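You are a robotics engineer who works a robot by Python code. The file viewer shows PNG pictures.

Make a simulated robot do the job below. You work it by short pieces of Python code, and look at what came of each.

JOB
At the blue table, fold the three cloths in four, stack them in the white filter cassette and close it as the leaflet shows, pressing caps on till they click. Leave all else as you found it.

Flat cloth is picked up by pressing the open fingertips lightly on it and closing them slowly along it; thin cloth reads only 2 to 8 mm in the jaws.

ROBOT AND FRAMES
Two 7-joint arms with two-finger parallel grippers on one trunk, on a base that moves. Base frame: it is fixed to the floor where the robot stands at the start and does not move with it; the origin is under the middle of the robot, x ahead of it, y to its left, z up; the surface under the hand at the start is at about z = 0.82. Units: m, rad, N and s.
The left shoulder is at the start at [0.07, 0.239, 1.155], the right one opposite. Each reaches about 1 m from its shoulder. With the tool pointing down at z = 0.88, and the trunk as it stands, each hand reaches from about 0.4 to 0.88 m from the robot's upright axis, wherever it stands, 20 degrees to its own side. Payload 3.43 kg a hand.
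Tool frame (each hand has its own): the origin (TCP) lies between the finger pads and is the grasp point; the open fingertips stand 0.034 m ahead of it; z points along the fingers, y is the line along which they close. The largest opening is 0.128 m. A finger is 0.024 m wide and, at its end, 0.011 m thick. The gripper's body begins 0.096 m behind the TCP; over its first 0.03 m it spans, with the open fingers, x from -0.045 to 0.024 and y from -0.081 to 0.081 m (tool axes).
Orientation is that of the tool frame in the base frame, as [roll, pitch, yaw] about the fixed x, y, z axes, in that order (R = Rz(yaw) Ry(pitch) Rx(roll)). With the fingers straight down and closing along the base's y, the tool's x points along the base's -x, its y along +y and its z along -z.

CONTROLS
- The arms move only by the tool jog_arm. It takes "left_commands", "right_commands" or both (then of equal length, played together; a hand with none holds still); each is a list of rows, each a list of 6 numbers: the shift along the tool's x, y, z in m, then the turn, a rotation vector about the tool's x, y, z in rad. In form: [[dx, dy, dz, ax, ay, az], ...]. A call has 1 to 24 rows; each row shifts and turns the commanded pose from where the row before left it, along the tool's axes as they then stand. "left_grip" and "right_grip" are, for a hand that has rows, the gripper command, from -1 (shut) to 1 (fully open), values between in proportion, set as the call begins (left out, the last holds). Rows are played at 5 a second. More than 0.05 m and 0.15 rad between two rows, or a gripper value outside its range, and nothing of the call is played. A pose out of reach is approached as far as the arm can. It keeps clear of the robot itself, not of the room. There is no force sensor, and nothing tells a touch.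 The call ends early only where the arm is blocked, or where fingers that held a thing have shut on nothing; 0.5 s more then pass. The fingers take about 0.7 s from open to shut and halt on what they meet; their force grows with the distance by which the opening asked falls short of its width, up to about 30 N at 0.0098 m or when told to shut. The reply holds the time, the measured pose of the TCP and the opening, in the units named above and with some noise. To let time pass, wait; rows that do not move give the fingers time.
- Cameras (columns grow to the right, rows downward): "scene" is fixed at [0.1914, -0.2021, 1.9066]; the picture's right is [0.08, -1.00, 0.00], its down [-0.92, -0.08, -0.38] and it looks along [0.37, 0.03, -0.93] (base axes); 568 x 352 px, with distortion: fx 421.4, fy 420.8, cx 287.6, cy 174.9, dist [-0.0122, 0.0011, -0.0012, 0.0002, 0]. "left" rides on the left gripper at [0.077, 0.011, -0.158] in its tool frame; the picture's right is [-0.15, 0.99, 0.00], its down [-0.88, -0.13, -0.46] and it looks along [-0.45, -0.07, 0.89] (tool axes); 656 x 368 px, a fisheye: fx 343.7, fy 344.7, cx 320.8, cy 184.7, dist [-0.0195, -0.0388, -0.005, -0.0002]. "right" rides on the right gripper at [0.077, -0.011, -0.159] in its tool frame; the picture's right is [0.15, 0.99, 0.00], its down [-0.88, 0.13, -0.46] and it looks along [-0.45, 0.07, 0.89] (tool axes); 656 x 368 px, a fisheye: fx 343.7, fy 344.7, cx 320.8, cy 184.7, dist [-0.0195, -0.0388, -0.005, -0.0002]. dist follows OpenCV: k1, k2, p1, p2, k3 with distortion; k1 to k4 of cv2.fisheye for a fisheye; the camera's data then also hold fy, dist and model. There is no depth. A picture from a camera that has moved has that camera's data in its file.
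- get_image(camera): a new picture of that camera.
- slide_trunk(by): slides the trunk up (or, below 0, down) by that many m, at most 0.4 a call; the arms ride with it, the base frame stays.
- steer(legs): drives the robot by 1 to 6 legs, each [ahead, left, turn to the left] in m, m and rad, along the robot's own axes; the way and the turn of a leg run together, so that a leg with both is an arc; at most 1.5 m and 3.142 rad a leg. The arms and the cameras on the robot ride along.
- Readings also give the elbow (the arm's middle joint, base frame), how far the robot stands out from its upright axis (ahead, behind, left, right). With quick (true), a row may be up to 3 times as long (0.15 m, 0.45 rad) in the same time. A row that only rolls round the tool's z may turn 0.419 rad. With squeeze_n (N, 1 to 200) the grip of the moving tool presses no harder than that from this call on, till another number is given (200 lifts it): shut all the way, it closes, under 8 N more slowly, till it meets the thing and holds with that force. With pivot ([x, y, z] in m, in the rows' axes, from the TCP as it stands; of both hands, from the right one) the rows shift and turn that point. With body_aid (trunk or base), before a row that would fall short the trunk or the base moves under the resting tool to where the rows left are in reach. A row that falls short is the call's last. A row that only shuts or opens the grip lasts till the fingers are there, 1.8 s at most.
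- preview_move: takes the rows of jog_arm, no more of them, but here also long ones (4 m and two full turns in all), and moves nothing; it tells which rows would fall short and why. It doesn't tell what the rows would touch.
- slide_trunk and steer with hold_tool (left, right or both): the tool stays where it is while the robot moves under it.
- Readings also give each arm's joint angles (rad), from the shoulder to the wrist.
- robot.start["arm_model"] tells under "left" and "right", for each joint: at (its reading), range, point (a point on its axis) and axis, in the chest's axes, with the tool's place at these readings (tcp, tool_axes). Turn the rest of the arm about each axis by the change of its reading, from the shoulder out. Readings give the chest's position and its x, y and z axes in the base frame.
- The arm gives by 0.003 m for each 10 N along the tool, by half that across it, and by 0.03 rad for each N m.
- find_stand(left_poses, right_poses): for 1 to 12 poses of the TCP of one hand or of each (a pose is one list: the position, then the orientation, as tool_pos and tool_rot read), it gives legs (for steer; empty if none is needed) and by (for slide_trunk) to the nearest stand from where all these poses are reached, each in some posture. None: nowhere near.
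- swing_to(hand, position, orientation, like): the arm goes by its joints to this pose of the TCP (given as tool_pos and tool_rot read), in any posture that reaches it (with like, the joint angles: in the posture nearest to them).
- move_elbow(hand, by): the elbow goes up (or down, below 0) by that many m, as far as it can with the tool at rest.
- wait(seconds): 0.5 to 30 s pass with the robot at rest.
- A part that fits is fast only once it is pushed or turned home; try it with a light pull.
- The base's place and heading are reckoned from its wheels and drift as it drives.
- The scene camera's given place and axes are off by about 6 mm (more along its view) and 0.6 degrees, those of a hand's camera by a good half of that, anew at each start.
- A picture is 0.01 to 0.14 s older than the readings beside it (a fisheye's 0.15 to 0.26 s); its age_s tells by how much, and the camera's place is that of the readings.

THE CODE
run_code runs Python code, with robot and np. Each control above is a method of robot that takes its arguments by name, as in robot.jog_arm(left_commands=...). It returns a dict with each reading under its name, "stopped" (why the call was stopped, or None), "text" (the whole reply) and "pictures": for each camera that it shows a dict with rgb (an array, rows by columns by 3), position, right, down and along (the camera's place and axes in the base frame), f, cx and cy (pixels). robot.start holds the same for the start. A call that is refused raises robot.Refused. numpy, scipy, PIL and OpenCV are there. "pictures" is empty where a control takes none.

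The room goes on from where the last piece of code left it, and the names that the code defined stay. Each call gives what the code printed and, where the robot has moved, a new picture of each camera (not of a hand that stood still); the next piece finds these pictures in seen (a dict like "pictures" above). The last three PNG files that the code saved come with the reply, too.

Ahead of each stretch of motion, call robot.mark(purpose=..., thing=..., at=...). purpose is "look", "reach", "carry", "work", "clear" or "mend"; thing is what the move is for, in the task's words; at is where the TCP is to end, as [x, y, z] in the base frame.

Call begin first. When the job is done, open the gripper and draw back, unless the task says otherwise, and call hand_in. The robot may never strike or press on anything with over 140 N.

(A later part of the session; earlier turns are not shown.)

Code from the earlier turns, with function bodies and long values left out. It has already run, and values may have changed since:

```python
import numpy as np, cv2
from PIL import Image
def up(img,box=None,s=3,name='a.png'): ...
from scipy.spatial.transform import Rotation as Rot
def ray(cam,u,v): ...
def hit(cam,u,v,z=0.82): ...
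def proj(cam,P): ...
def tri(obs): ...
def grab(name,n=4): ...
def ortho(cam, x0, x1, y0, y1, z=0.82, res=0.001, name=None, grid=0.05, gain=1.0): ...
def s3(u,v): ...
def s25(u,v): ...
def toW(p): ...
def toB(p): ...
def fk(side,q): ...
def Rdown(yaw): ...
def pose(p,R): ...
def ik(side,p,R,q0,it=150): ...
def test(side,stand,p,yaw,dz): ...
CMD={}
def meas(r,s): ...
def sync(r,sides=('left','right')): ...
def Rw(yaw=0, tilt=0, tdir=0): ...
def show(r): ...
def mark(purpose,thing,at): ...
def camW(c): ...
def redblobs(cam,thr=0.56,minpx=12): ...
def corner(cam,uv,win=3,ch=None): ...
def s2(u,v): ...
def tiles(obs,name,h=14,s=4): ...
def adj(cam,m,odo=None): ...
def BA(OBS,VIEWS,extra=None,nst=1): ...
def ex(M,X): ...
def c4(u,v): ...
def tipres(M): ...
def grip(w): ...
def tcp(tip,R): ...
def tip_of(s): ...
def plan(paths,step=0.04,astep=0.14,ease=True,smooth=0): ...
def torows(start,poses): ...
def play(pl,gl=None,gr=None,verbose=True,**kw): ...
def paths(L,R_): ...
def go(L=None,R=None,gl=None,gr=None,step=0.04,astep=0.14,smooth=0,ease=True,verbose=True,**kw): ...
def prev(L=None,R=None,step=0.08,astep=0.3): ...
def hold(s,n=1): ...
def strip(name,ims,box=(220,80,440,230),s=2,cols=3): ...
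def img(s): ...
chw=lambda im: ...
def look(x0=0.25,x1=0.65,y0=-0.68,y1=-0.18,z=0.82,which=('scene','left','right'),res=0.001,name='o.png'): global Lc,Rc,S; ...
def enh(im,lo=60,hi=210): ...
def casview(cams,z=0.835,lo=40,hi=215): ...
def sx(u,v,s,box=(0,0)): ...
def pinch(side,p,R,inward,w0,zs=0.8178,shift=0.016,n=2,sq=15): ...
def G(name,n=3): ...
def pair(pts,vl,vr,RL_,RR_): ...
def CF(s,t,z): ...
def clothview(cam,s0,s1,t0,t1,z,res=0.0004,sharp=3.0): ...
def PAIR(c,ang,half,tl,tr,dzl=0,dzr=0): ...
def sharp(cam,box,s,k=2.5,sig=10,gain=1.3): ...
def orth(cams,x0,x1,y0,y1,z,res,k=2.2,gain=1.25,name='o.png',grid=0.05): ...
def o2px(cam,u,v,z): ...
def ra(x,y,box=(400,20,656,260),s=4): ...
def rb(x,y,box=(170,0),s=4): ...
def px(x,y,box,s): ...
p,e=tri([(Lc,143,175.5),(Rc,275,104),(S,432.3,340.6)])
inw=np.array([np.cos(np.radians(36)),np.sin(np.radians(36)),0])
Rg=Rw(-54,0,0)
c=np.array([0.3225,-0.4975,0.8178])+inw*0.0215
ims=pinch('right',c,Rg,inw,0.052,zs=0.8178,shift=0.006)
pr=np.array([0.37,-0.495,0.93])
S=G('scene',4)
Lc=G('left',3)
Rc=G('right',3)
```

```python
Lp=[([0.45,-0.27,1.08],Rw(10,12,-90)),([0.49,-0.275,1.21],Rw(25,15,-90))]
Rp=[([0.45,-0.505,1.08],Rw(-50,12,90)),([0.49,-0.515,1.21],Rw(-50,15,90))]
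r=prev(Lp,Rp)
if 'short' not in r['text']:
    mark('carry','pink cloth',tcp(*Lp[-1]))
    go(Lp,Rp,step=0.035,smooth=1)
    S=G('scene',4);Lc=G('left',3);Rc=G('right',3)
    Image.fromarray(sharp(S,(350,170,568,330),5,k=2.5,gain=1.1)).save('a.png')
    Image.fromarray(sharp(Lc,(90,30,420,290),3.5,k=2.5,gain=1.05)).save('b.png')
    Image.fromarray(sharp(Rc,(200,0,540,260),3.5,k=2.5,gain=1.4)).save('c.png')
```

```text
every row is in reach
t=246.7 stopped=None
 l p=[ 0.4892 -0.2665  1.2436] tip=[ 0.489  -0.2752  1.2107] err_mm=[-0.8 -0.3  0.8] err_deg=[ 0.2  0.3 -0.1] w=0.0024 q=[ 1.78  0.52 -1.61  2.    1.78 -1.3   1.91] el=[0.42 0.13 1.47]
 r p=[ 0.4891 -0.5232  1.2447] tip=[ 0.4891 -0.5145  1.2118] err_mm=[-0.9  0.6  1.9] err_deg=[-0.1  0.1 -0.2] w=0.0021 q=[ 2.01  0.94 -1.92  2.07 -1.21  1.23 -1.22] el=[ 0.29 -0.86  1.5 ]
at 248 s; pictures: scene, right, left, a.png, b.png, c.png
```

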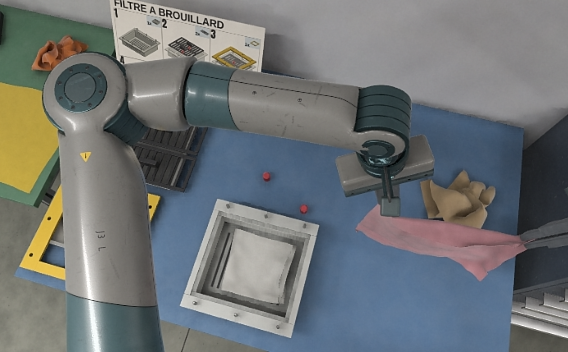

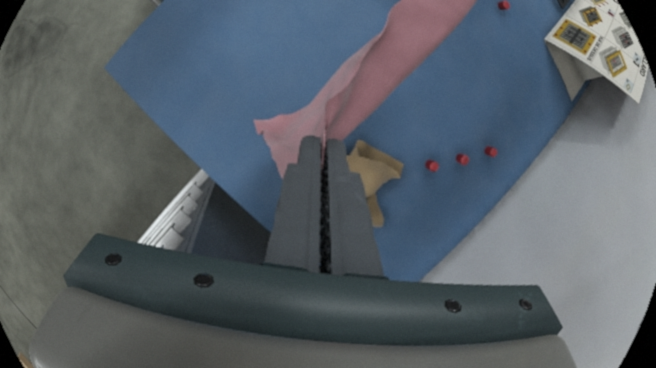

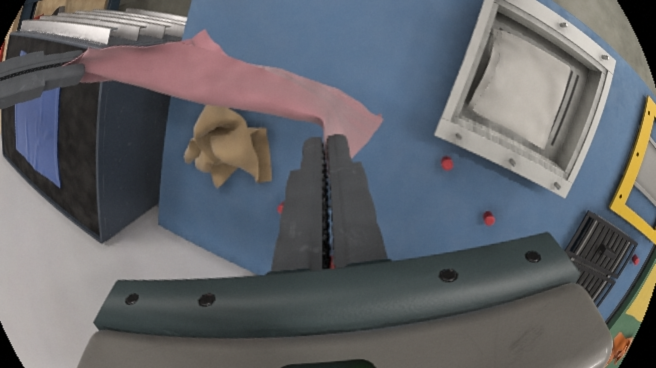

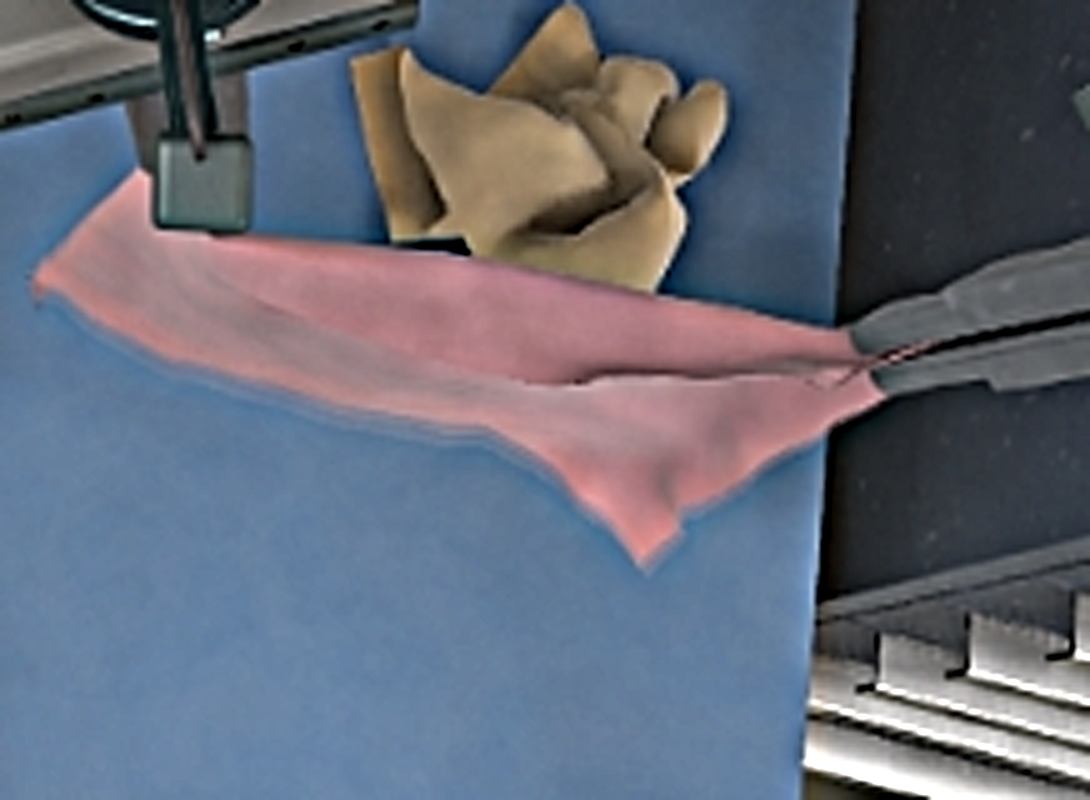

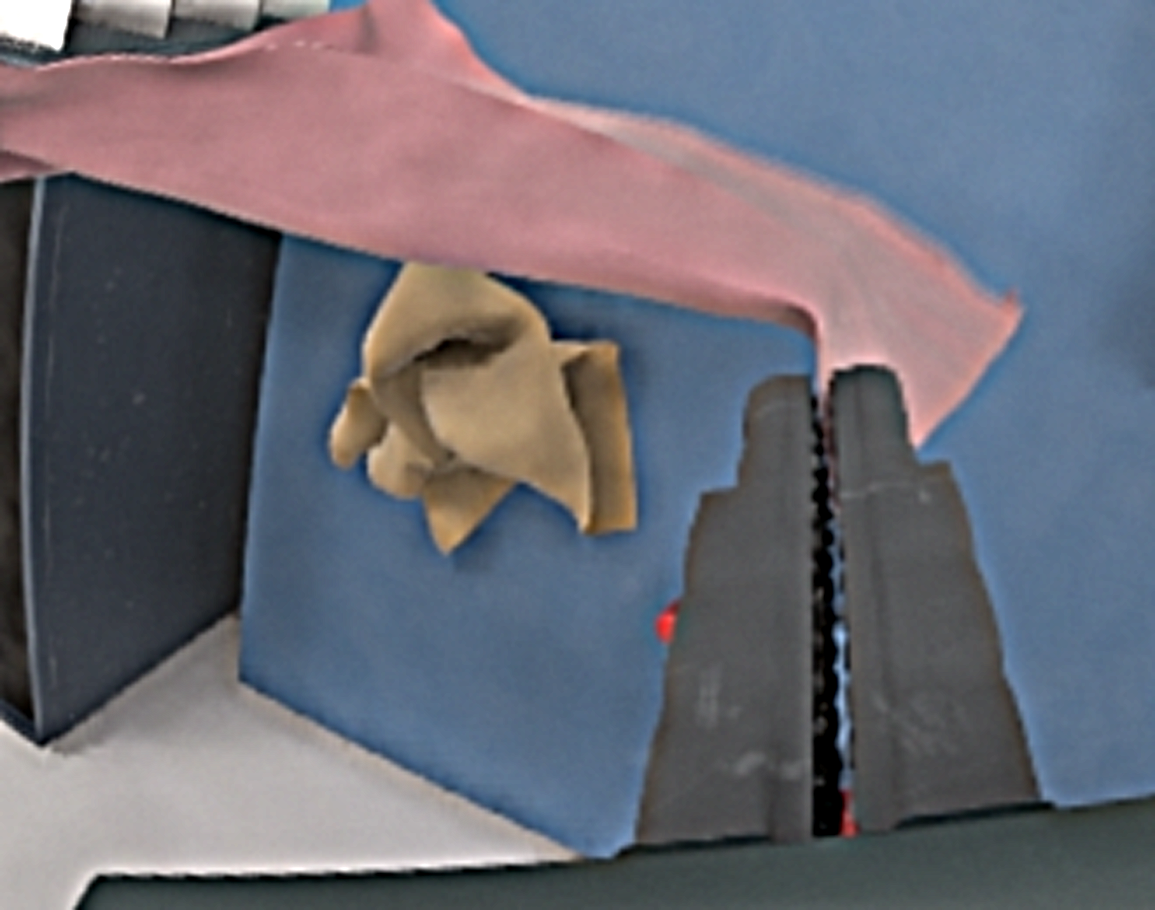

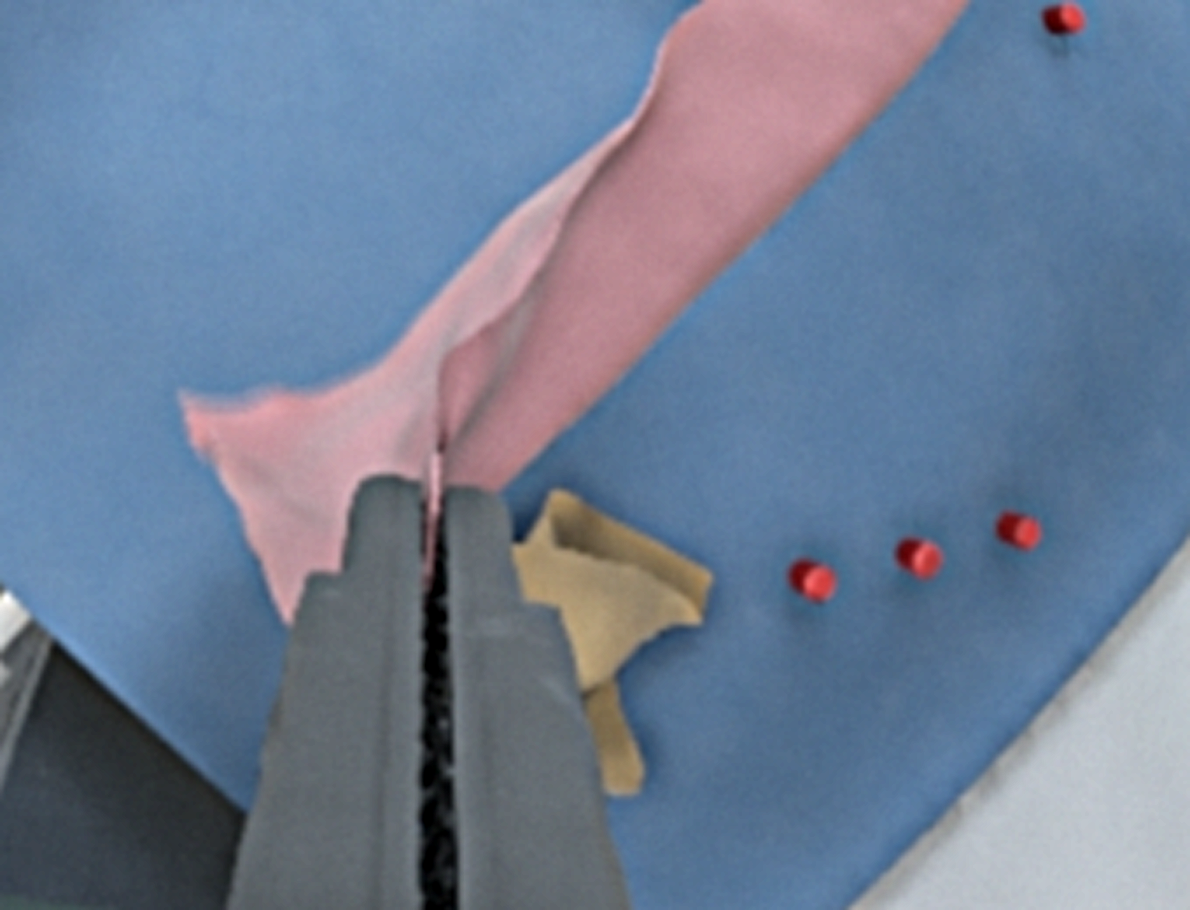

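```python
S=G('scene',4);Lc=G('left',4);Rc=G('right',4)
Image.fromarray(sharp(S,(350,170,568,330),5,k=3,gain=1.1)).save('a.png')
Image.fromarray(sharp(Lc,(60,10,400,190),4,k=3.5,gain=1.05)).save('b.png')
Image.fromarray(sharp(Rc,(230,0,520,200),4,k=3,gain=1.4)).save('c.png')
```

```text
at 248 s; pictures: a.png, b.png, c.png
```

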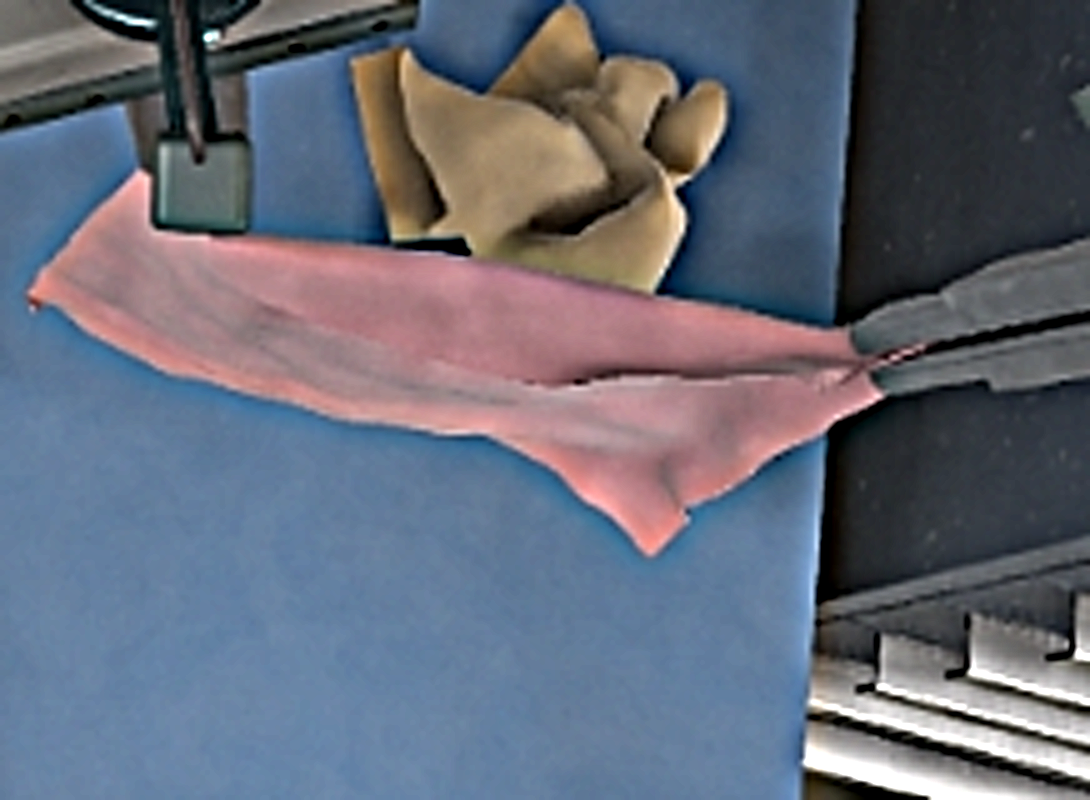

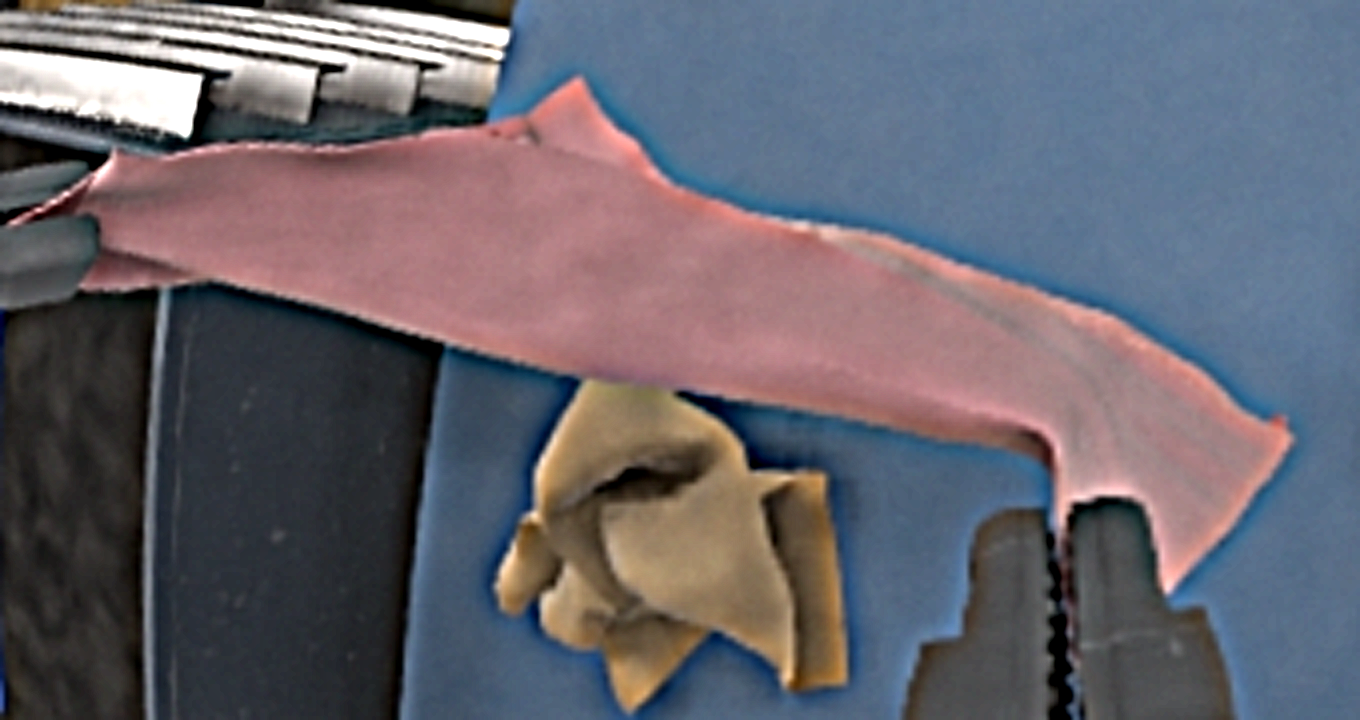

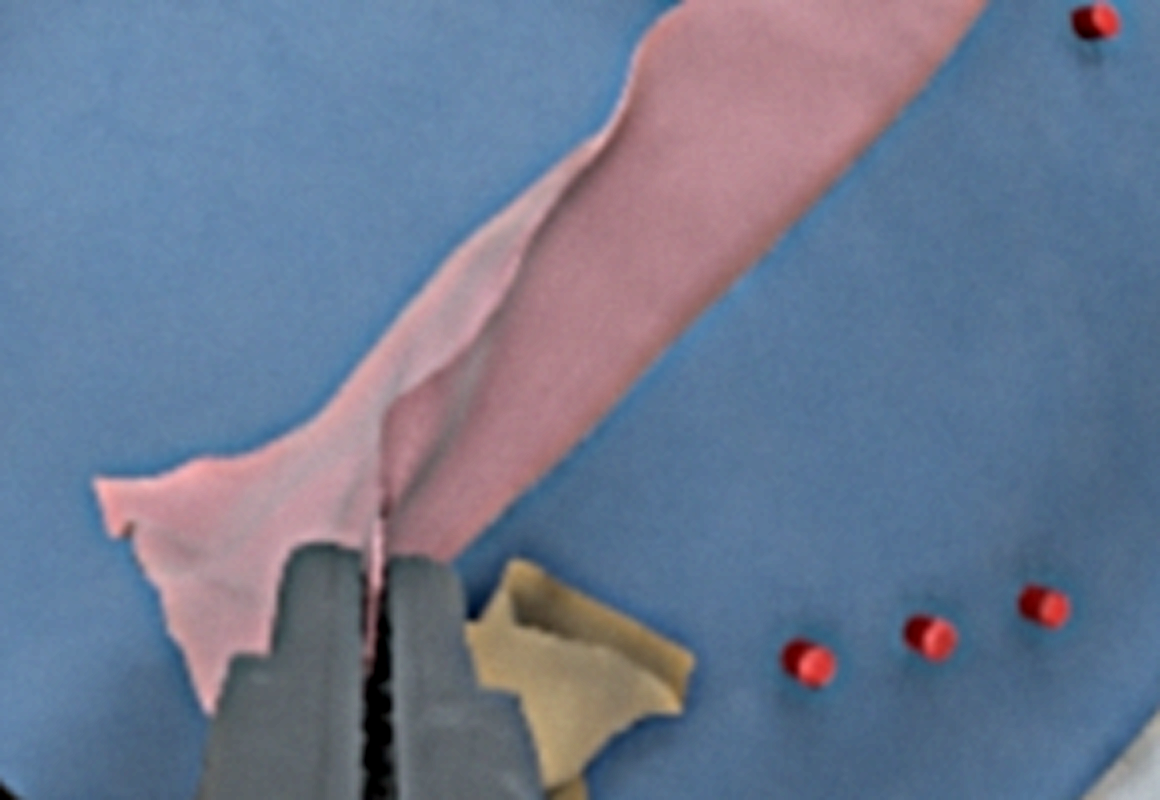

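```python
fs=lambda x,y:(S,*px(x,y,(350,170),5)); fl=lambda x,y:(Lc,*px(x,y,(60,10),4)); fr=lambda x,y:(Rc,*px(x,y,(230,0),4))
print('BL',tri([fs(33,305),fl(1283,418)]))
print('BR',tri([fs(652,555),fl(582,76),fr(93,478)]))
print('bend',tri([fs(490,436),fl(672,185),fr(322,412)]))
print('top',tri([fs(820,385),fl(112,152),fr(385,405)]))
print('top2',tri([fs(590,380),fl(330,150),fr(612,130)]))
# far boundary: epipolar intersection of scene curve with left rays
def xcurve(camA,pa,camB,curve):
    out=[]
    cv=np.array(curve,float); T=np.linspace(0,len(cv)-1,300); cx=np.interp(T,np.arange(len(cv)),cv[:,0]); cy=np.interp(T,np.arange(len(cv)),cv[:,1])
    best=min(((tri([camA(*pa),camB(x,y)])) for x,y in zip(cx,cy)),key=lambda t:t[1][0]+(0 if 0.8<t[0][2]<1.35 else 1))
    return np.round(best[0],3),best[1]
for pa in [(500,497),(700,315),(900,112)]:
    print('far',xcurve(fr,pa,fs,[(215,236),(470,255),(660,292),(850,330)]))
for pa in [(685,2),(640,55),(530,235),(490,315)]:
    print('edge',xcurve(fr,pa,fl,[(112,152),(240,145),(330,150),(480,125),(540,142),(672,185),(800,230),(950,290),(1040,400)]))
```

```text
BL (array([ 0.50682263, -0.25650306,  0.94866695]), [0.0009, 0.0009])
BR (array([ 0.46427645, -0.54723108,  0.94839876]), [0.0014, 0.0008, 0.0009])
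bend (array([ 0.49505938, -0.47513795,  0.97005091]), [0.0109, 0.008, 0.0045])
top (array([ 0.46693987, -0.49049027,  1.21930608]), [0.0019, 0.0009, 0.0019])
top2 (array([ 0.45900306, -0.42912254,  1.20224764]), [0.0084, 0.0063, 0.0033])
far (array([ 0.484, -0.49 ,  1.233]), [0.0008, 0.0008])
far (array([ 0.561, -0.358,  0.969]), [0.0, 0.0])
far (array([ 0.496, -0.371,  1.179]), [0.0, 0.0])
edge (array([ 0.452, -0.406,  1.201]), [0.0, 0.0])
edge (array([ 0.458, -0.402,  1.163]), [0.0, 0.0])
edge (array([ 0.462, -0.458,  1.213]), [0.0, 0.0])
edge (array([ 0.464, -0.474,  1.232]), [0.0, 0.0])
at 248 s; pictures: none, as the robot has not moved
```

```python
Lc=G('left',12);S=G('scene',12)
def gsharp(cam,box,s,k=6,sig=5,ch=0):
    im=cv2.resize(cam['rgb'][box[1]:box[3],box[0]:box[2],ch],None,fx=s,fy=s,interpolation=cv2.INTER_CUBIC).astype(np.float32)
    bl=cv2.GaussianBlur(im,(0,0),sig*s); return np.clip(128+(im-bl)*k,0,255).astype(np.uint8)
Image.fromarray(gsharp(Lc,(170,25,400,175),6,k=7,sig=3)).save('b.png')
Image.fromarray(gsharp(S,(350,195,540,290),7,k=7,sig=2.5)).save('a.png')
```

```text
at 248 s; pictures: b.png, a.png
```

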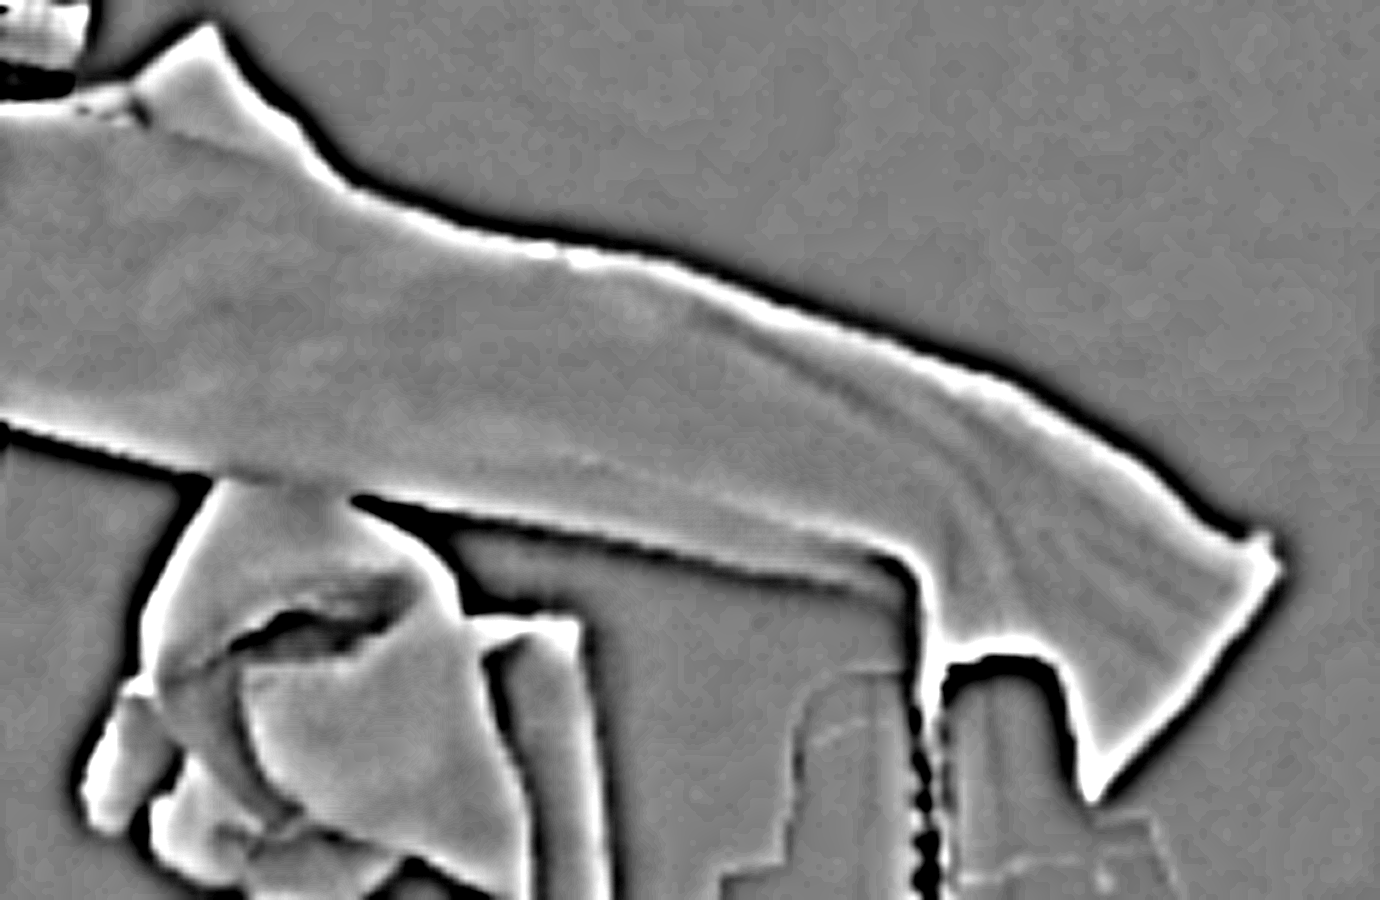

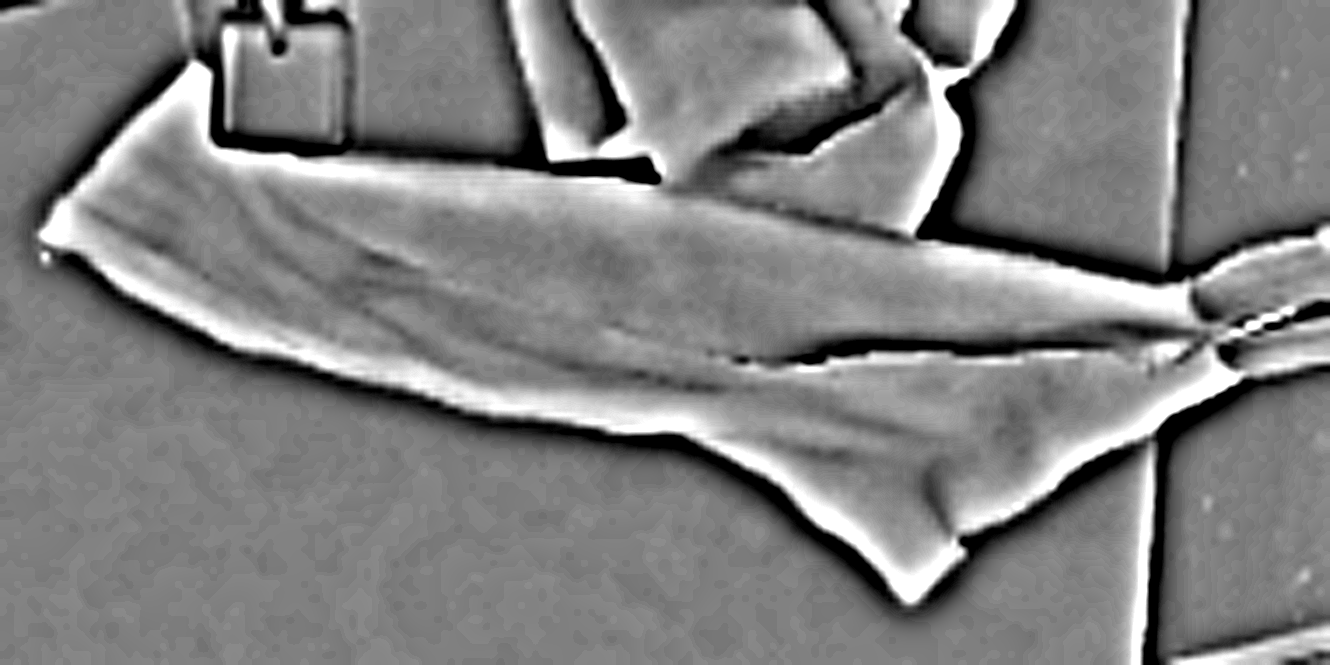

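```python
Lp=[([0.53,-0.27,1.18],Rw(65,18,-90))]
Rp=[([0.53,-0.526,1.18],Rw(-70,18,90))]
r=prev(Lp,Rp)
if 'short' not in r['text']:
    mark('carry','pink cloth',tcp(*Lp[-1]))
    go(Lp,Rp,step=0.02,astep=0.1)
    S=G('scene',4);Lc=G('left',3);Rc=G('right',3)
    Image.fromarray(sharp(S,(340,150,568,310),5,k=3,gain=1.1)).save('a.png')
    Image.fromarray(sharp(Lc,(150,0,490,230),3.5,k=3,gain=1.05)).save('b.png')
    Image.fromarray(sharp(Rc,(200,0,540,230),3.5,k=3,gain=1.4)).save('c.png')
```

```text
every row is in reach
t=250.4 stopped=None
 l p=[ 0.5293 -0.2598  1.2125] tip=[ 0.5291 -0.2703  1.1801] err_mm=[-0.7 -0.3  0.2] err_deg=[0.1 0.3 0. ] w=0.0024 q=[ 1.74  0.54 -1.68  1.9   1.77 -1.2   2.47] el=[0.42 0.13 1.46]
 r p=[ 0.5288 -0.536   1.2135] tip=[ 0.5289 -0.5255  1.1812] err_mm=[-1.2  0.5  1.2] err_deg=[-0.  -0.2 -0.1] w=0.0021 q=[ 1.95  0.93 -1.97  1.94 -1.2   1.16 -1.02] el=[ 0.3  -0.86  1.49]
at 251 s; pictures: scene, right, left, a.png, b.png, c.png
```

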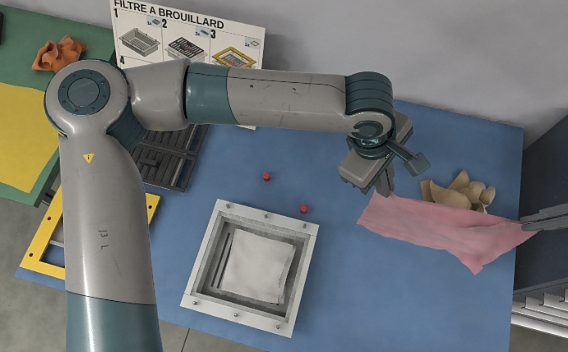

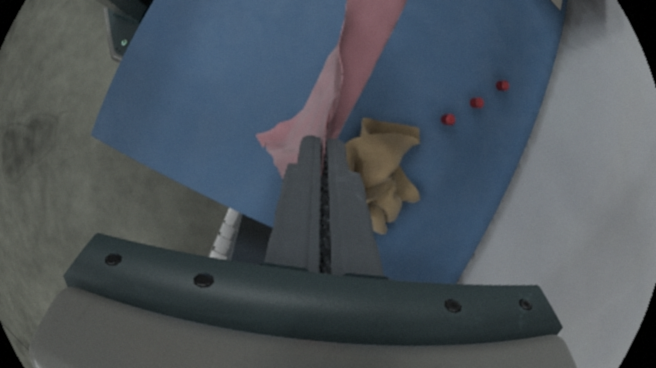

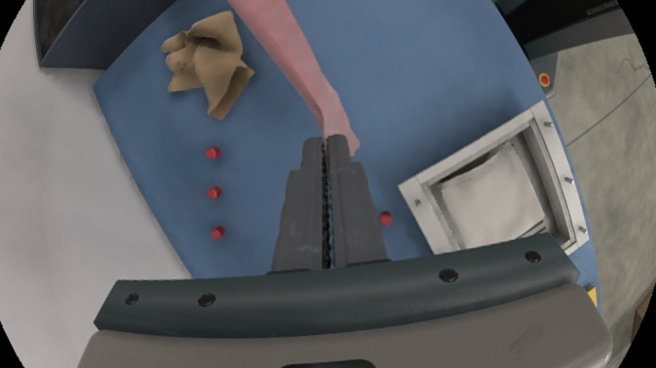

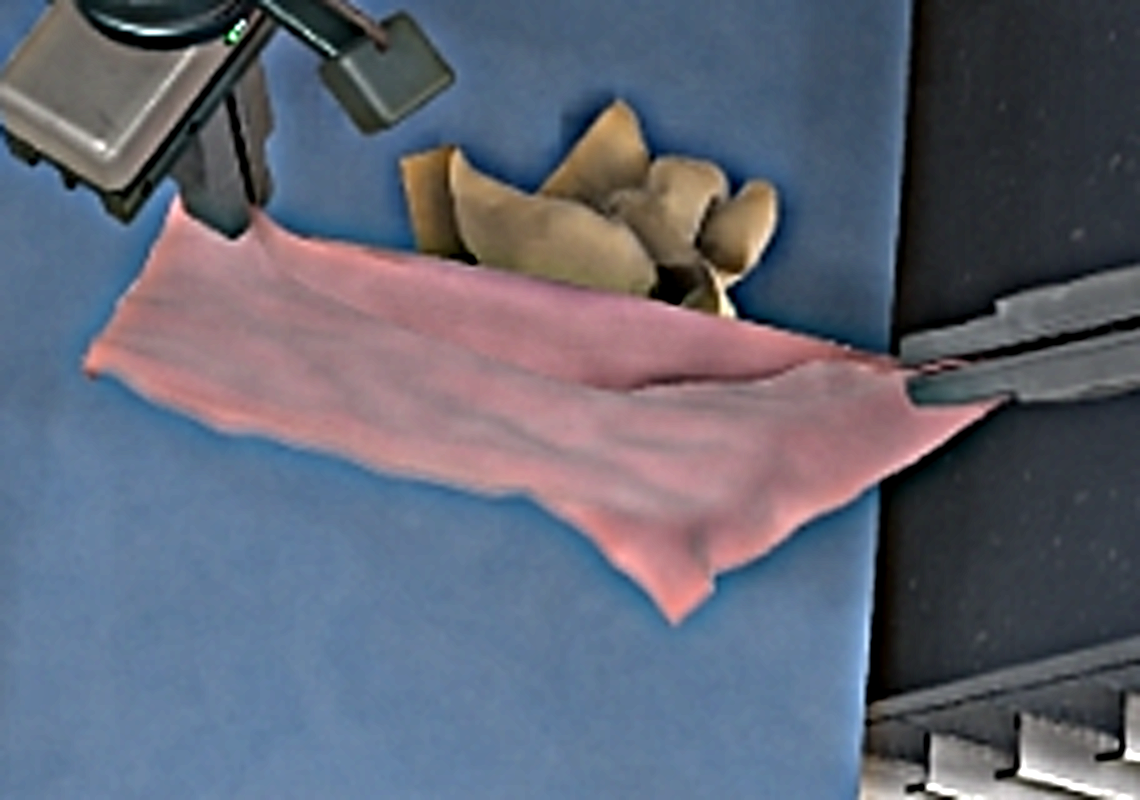

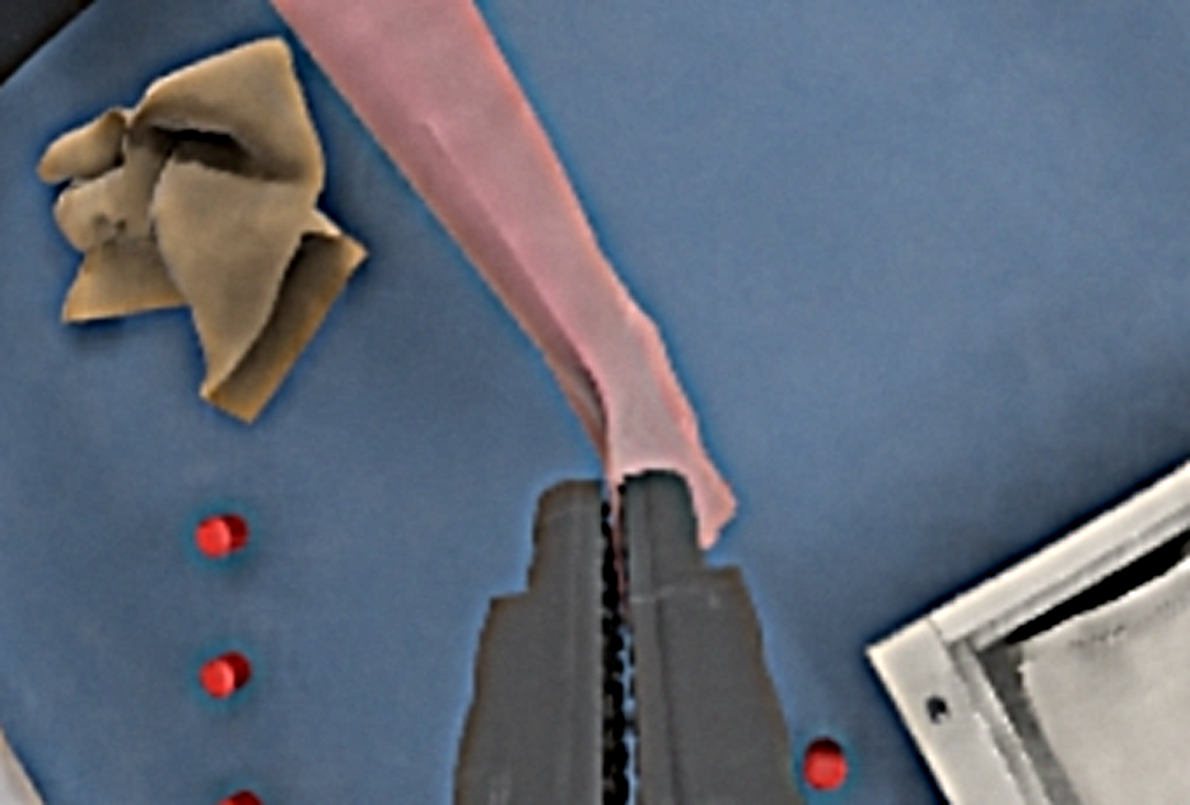

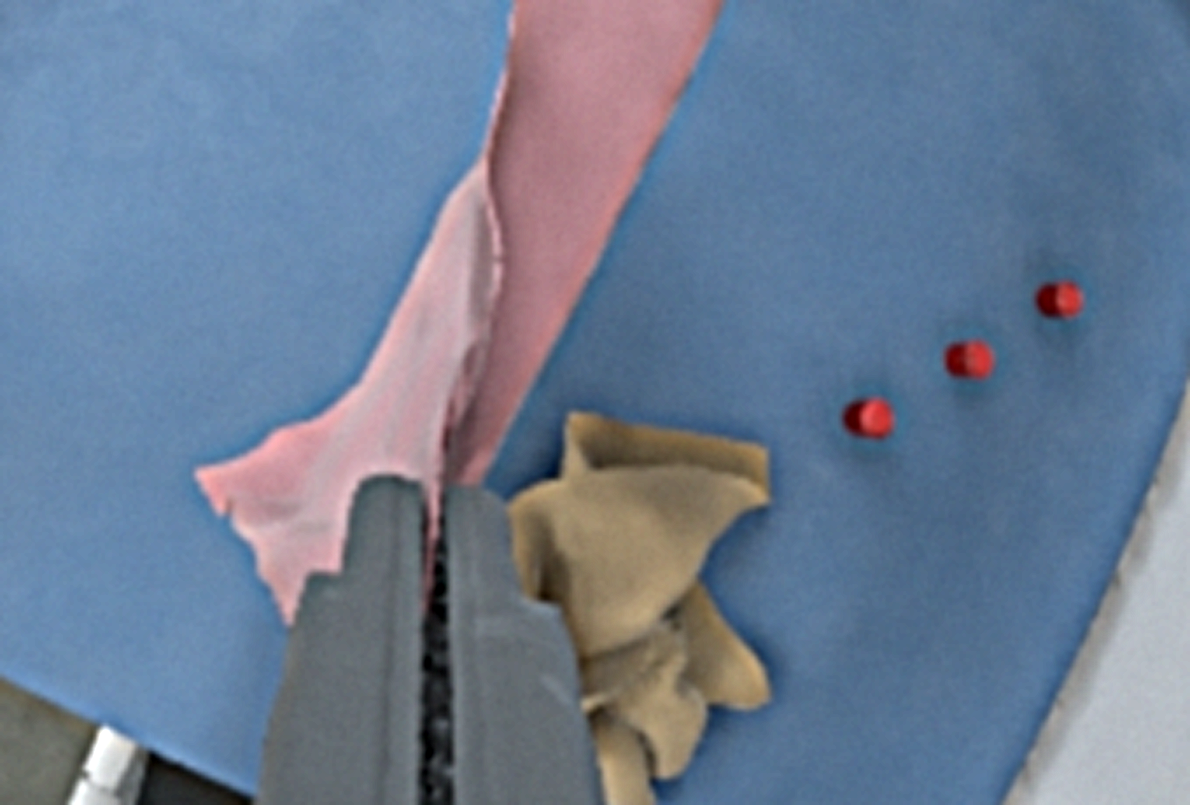

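```python
RL_=Rw(70,15,-90);RR_=Rw(-75,15,90)
ptsP=[(0.575,1.115),(0.555,1.085),(0.505,1.066),(0.455,1.03),(0.365,0.952)]
Lp,Rp=pair(ptsP,-0.268,-0.532,RL_,RR_)
r=prev(Lp,Rp)
if 'short' not in r['text']:
    mark('work','pink cloth',tcp(*Lp[-1]))
    go(Lp,Rp,step=0.02,smooth=1)
    look(0.28,0.64,-0.64,-0.18)
    Image.fromarray(sharp(S,(325,215,515,350),6,k=3,gain=1.1)).save('a.png')
```

```text
every row is in reach
t=255.2 stopped=None
 l p=[ 0.364  -0.2591  0.9851] tip=[ 0.3641 -0.268   0.9523] err_mm=[-1.   0.1  0.3] err_deg=[-0.1 -0.   0.2] w=0.0024 q=[ 1.23  0.54 -1.77  2.26  1.04 -1.22  3.02] el=[0.4  0.14 1.26]
 r p=[ 0.364  -0.5397  0.9854] tip=[ 0.3642 -0.5307  0.9526] err_mm=[-1.   1.1  0.6] err_deg=[ 0.4 -0.3  0.1] w=0.0021 q=[ 1.53  1.04 -2.17  2.32 -1.99  0.88 -0.47] el=[ 0.28 -0.89  1.37]
at 255 s; pictures: scene, right, left, o.png, a.png
```

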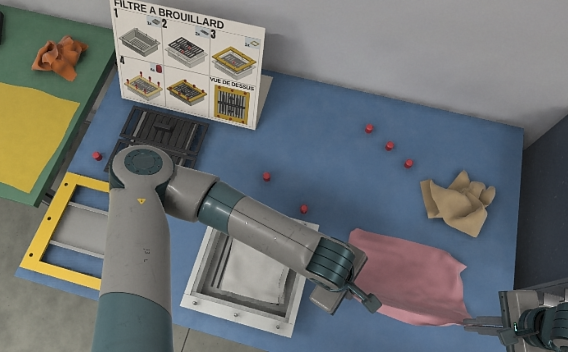

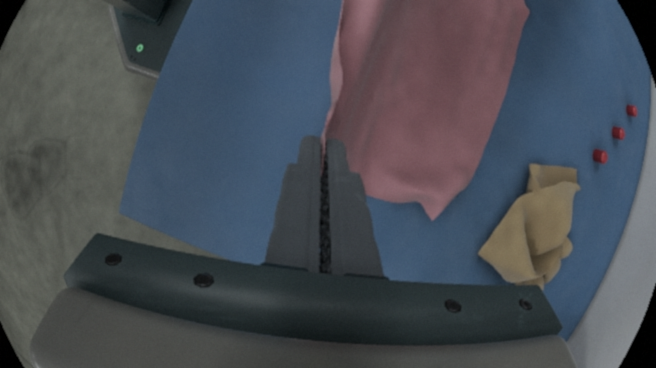

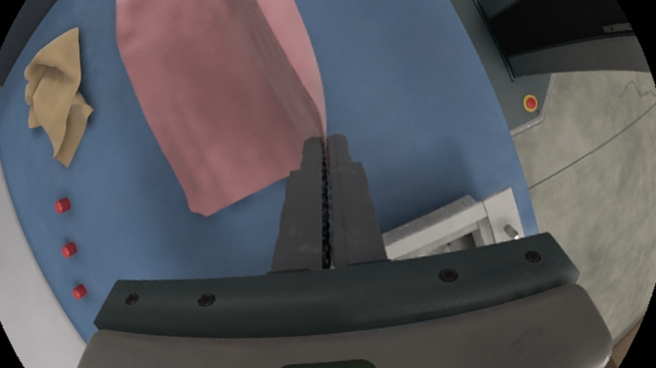

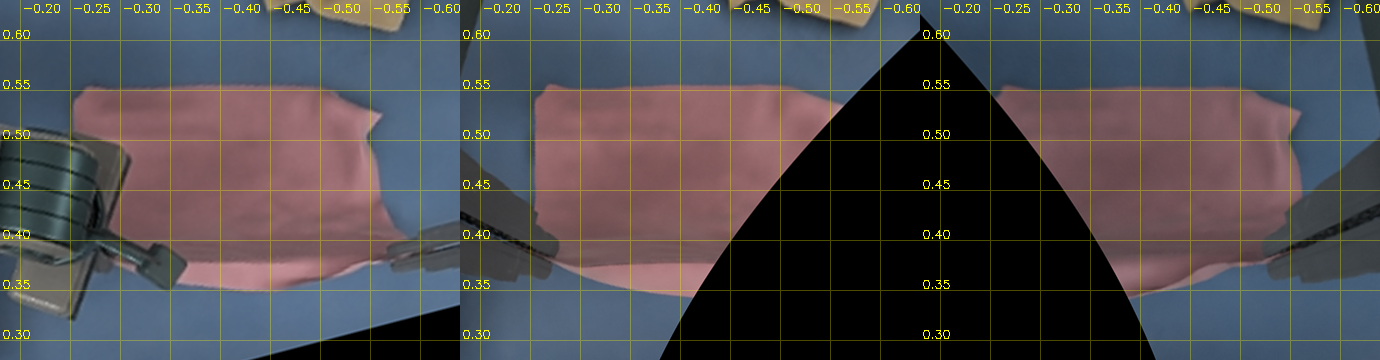

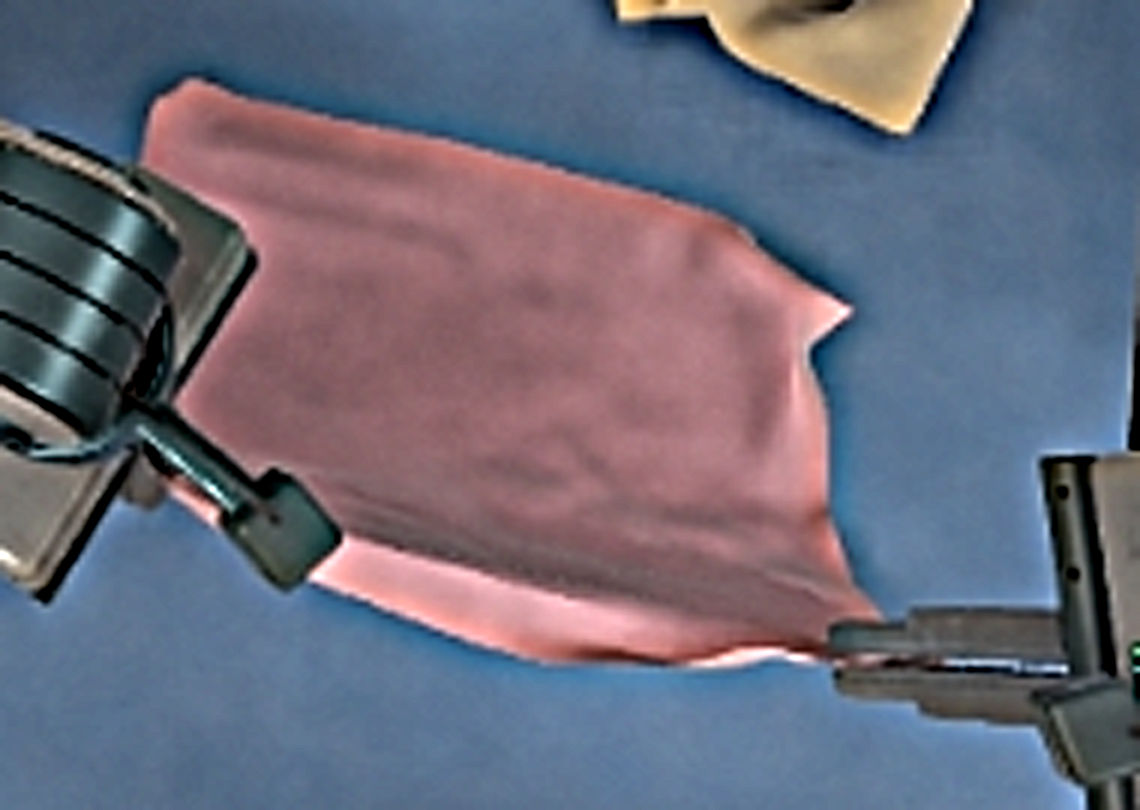

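```python
def RT(yaw,tu,tv):
    d=np.array([np.tan(np.radians(tu)),np.tan(np.radians(tv))]); return Rw(yaw,np.degrees(np.arctan(np.linalg.norm(d))),np.degrees(np.arctan2(d[1],d[0])))
arc=[(0.415,0.944,-8),(0.468,0.918,-18),(0.505,0.88,-27),(0.526,0.846,-32)]
Lp=[([u,-0.268,z],RT(yl,t,-tv)) for (u,z,t),yl,tv in zip(arc,(66,66,68,70),(18,21,24,24))]
Rp=[([u,-0.534,z],RT(-78,t,tv)) for (u,z,t),tv in zip(arc,(18,21,24,24))]
r=prev(Lp,Rp)
if 'short' not in r['text']:
    mark('work','pink cloth',tcp(*Lp[-1]))
    go(Lp,Rp,step=0.02,astep=0.09,smooth=1)
    look(0.32,0.62,-0.62,-0.19,z=0.828)
    Image.fromarray(sharp(S,(325,205,515,340),6,k=3,gain=1.1)).save('a.png')
```

```text
every row is in reach
t=258.4 stopped=None
 l p=[ 0.5416 -0.2566  0.8727] tip=[ 0.5247 -0.2685  0.8457] err_mm=[-1.3 -0.6 -0.3] err_deg=[ 0.1  0.  -0.1] w=0.0024 q=[ 1.1   0.26 -1.62  0.98  1.93 -1.36  1.8 ] el=[0.42 0.02 1.2 ]
 r p=[ 0.5423 -0.5448  0.8739] tip=[ 0.5256 -0.5327  0.8469] err_mm=[-0.5  1.2  0.9] err_deg=[ 0.2 -0.1 -0.1] w=0.0021 q=[ 1.24  0.54 -1.96  1.   -0.92  1.32 -1.55] el=[ 0.4  -0.73  1.26]
at 258 s; pictures: scene, right, left, o.png, a.png
```

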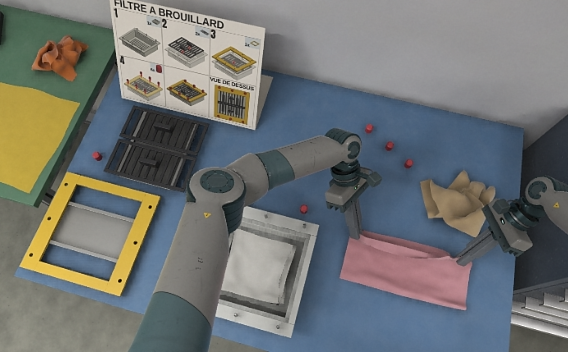

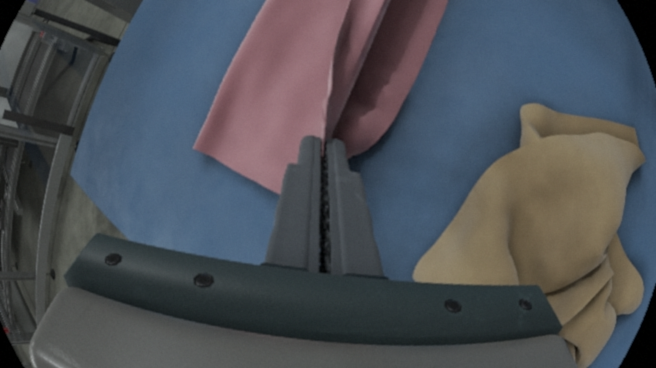

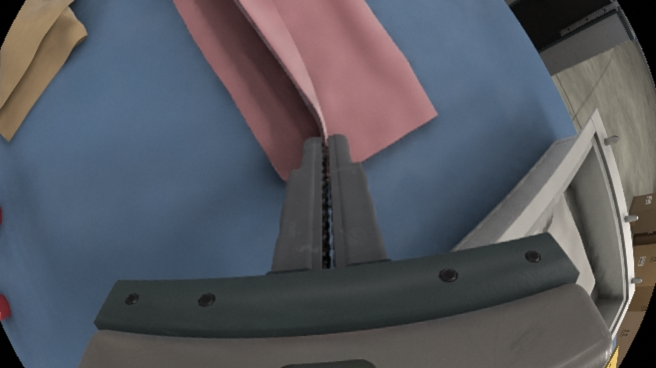

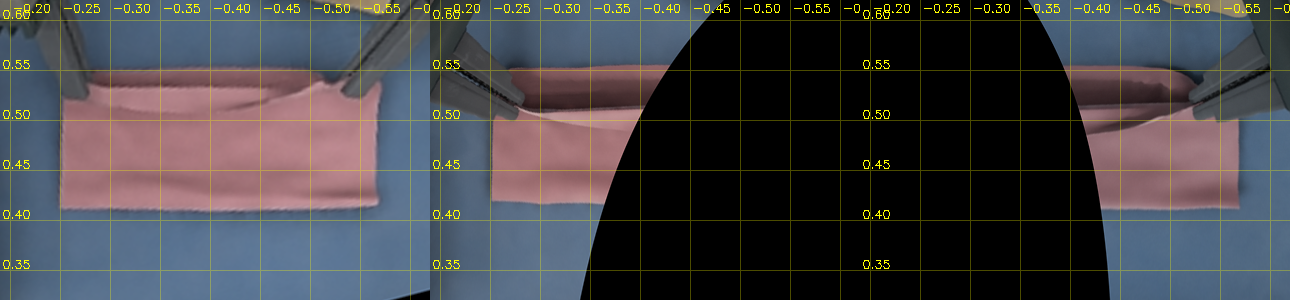

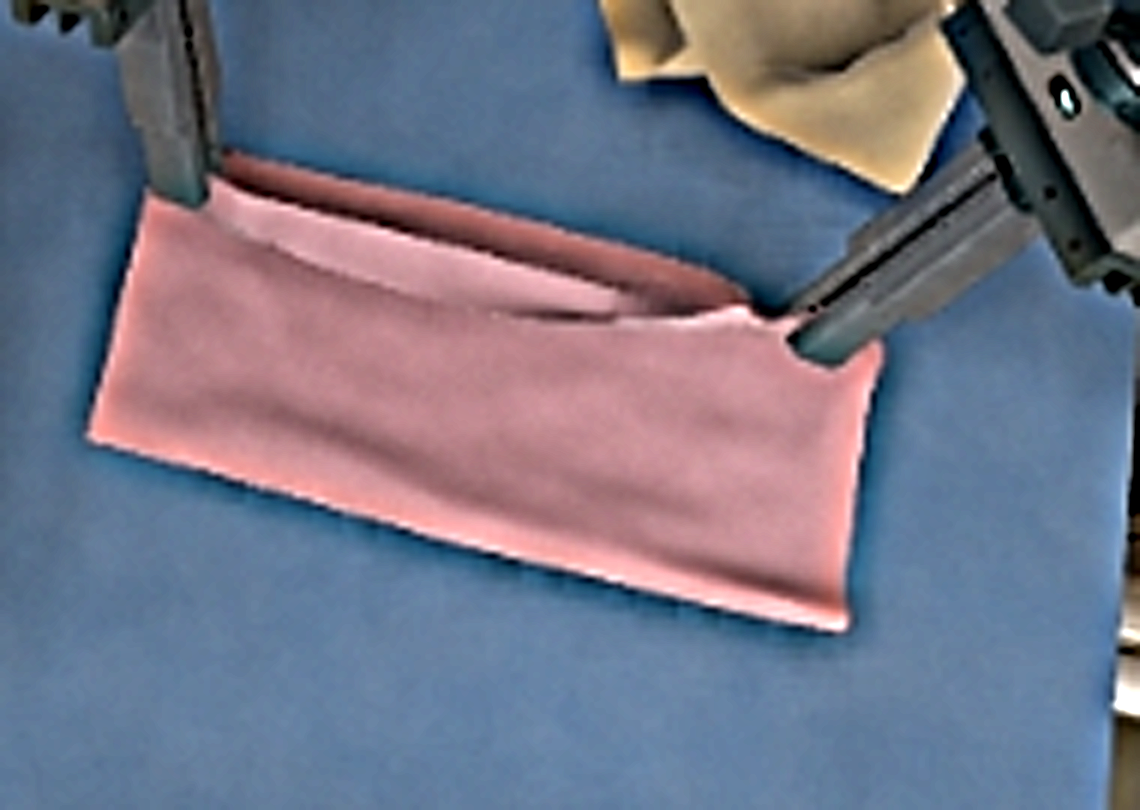

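```python
def RT2(s,tu,inpl):
    # jaws close along u (leaned back by tu); in-plane lean inpl (tips inward)
    sg=1 if s=='left' else -1
    R=Rw(90*sg,0,0)
    R=Rot.from_rotvec(np.array([-sg,0,0])*np.radians(inpl)).as_matrix()@R
    R=Rot.from_rotvec(np.array([0,1,0])*np.radians(-tu)).as_matrix()@R
    return R
print(np.round(RT2('left',-32,40),2),np.round(RT2('right',-32,35),2),np.round(CMD['left'][1],2),np.round(CMD['right'][1],2),sep='\n')
Lp=[([0.528,-0.268,0.848],RT2('left',-36,38))];Rp=[([0.528,-0.534,0.848],RT2('right',-36,34))]
r=prev(Lp,Rp)
for s,P in (('left',Lp),('right',Rp)):
    t,R=P[0]; t=np.array(t)
    print(s,'wrist',np.round(t-0.27*R[:,2],3),[np.round(t-0.13*R[:,2]+x*R[:,0]+y*R[:,1],3) for x in (-0.045,0.024) for y in (-0.081,0.081)])
```

```text
[[ 0.34 -0.85 -0.41]
 [-0.77  0.   -0.64]
 [ 0.55  0.53 -0.65]]
[[ 0.3   0.85 -0.43]
 [ 0.82  0.    0.57]
 [ 0.49 -0.53 -0.69]]
[[-0.2  -0.84 -0.5 ]
 [-0.84  0.41 -0.35]
 [ 0.5   0.35 -0.79]]
[[-0.08  0.86 -0.5 ]
 [ 0.89  0.29  0.35]
 [ 0.45 -0.41 -0.79]]
every row is in reach
left wrist [ 0.653 -0.102  1.02 ] [array([ 0.637, -0.153,  0.861]), array([ 0.506, -0.153,  0.956]), array([ 0.662, -0.207,  0.895]), array([ 0.531, -0.207,  0.99 ])]
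right wrist [ 0.66  -0.685  1.029] [array([ 0.511, -0.644,  0.962]), array([ 0.642, -0.644,  0.867]), array([ 0.534, -0.587,  0.994]), array([ 0.665, -0.587,  0.898])]
at 258 s; pictures: scene
```

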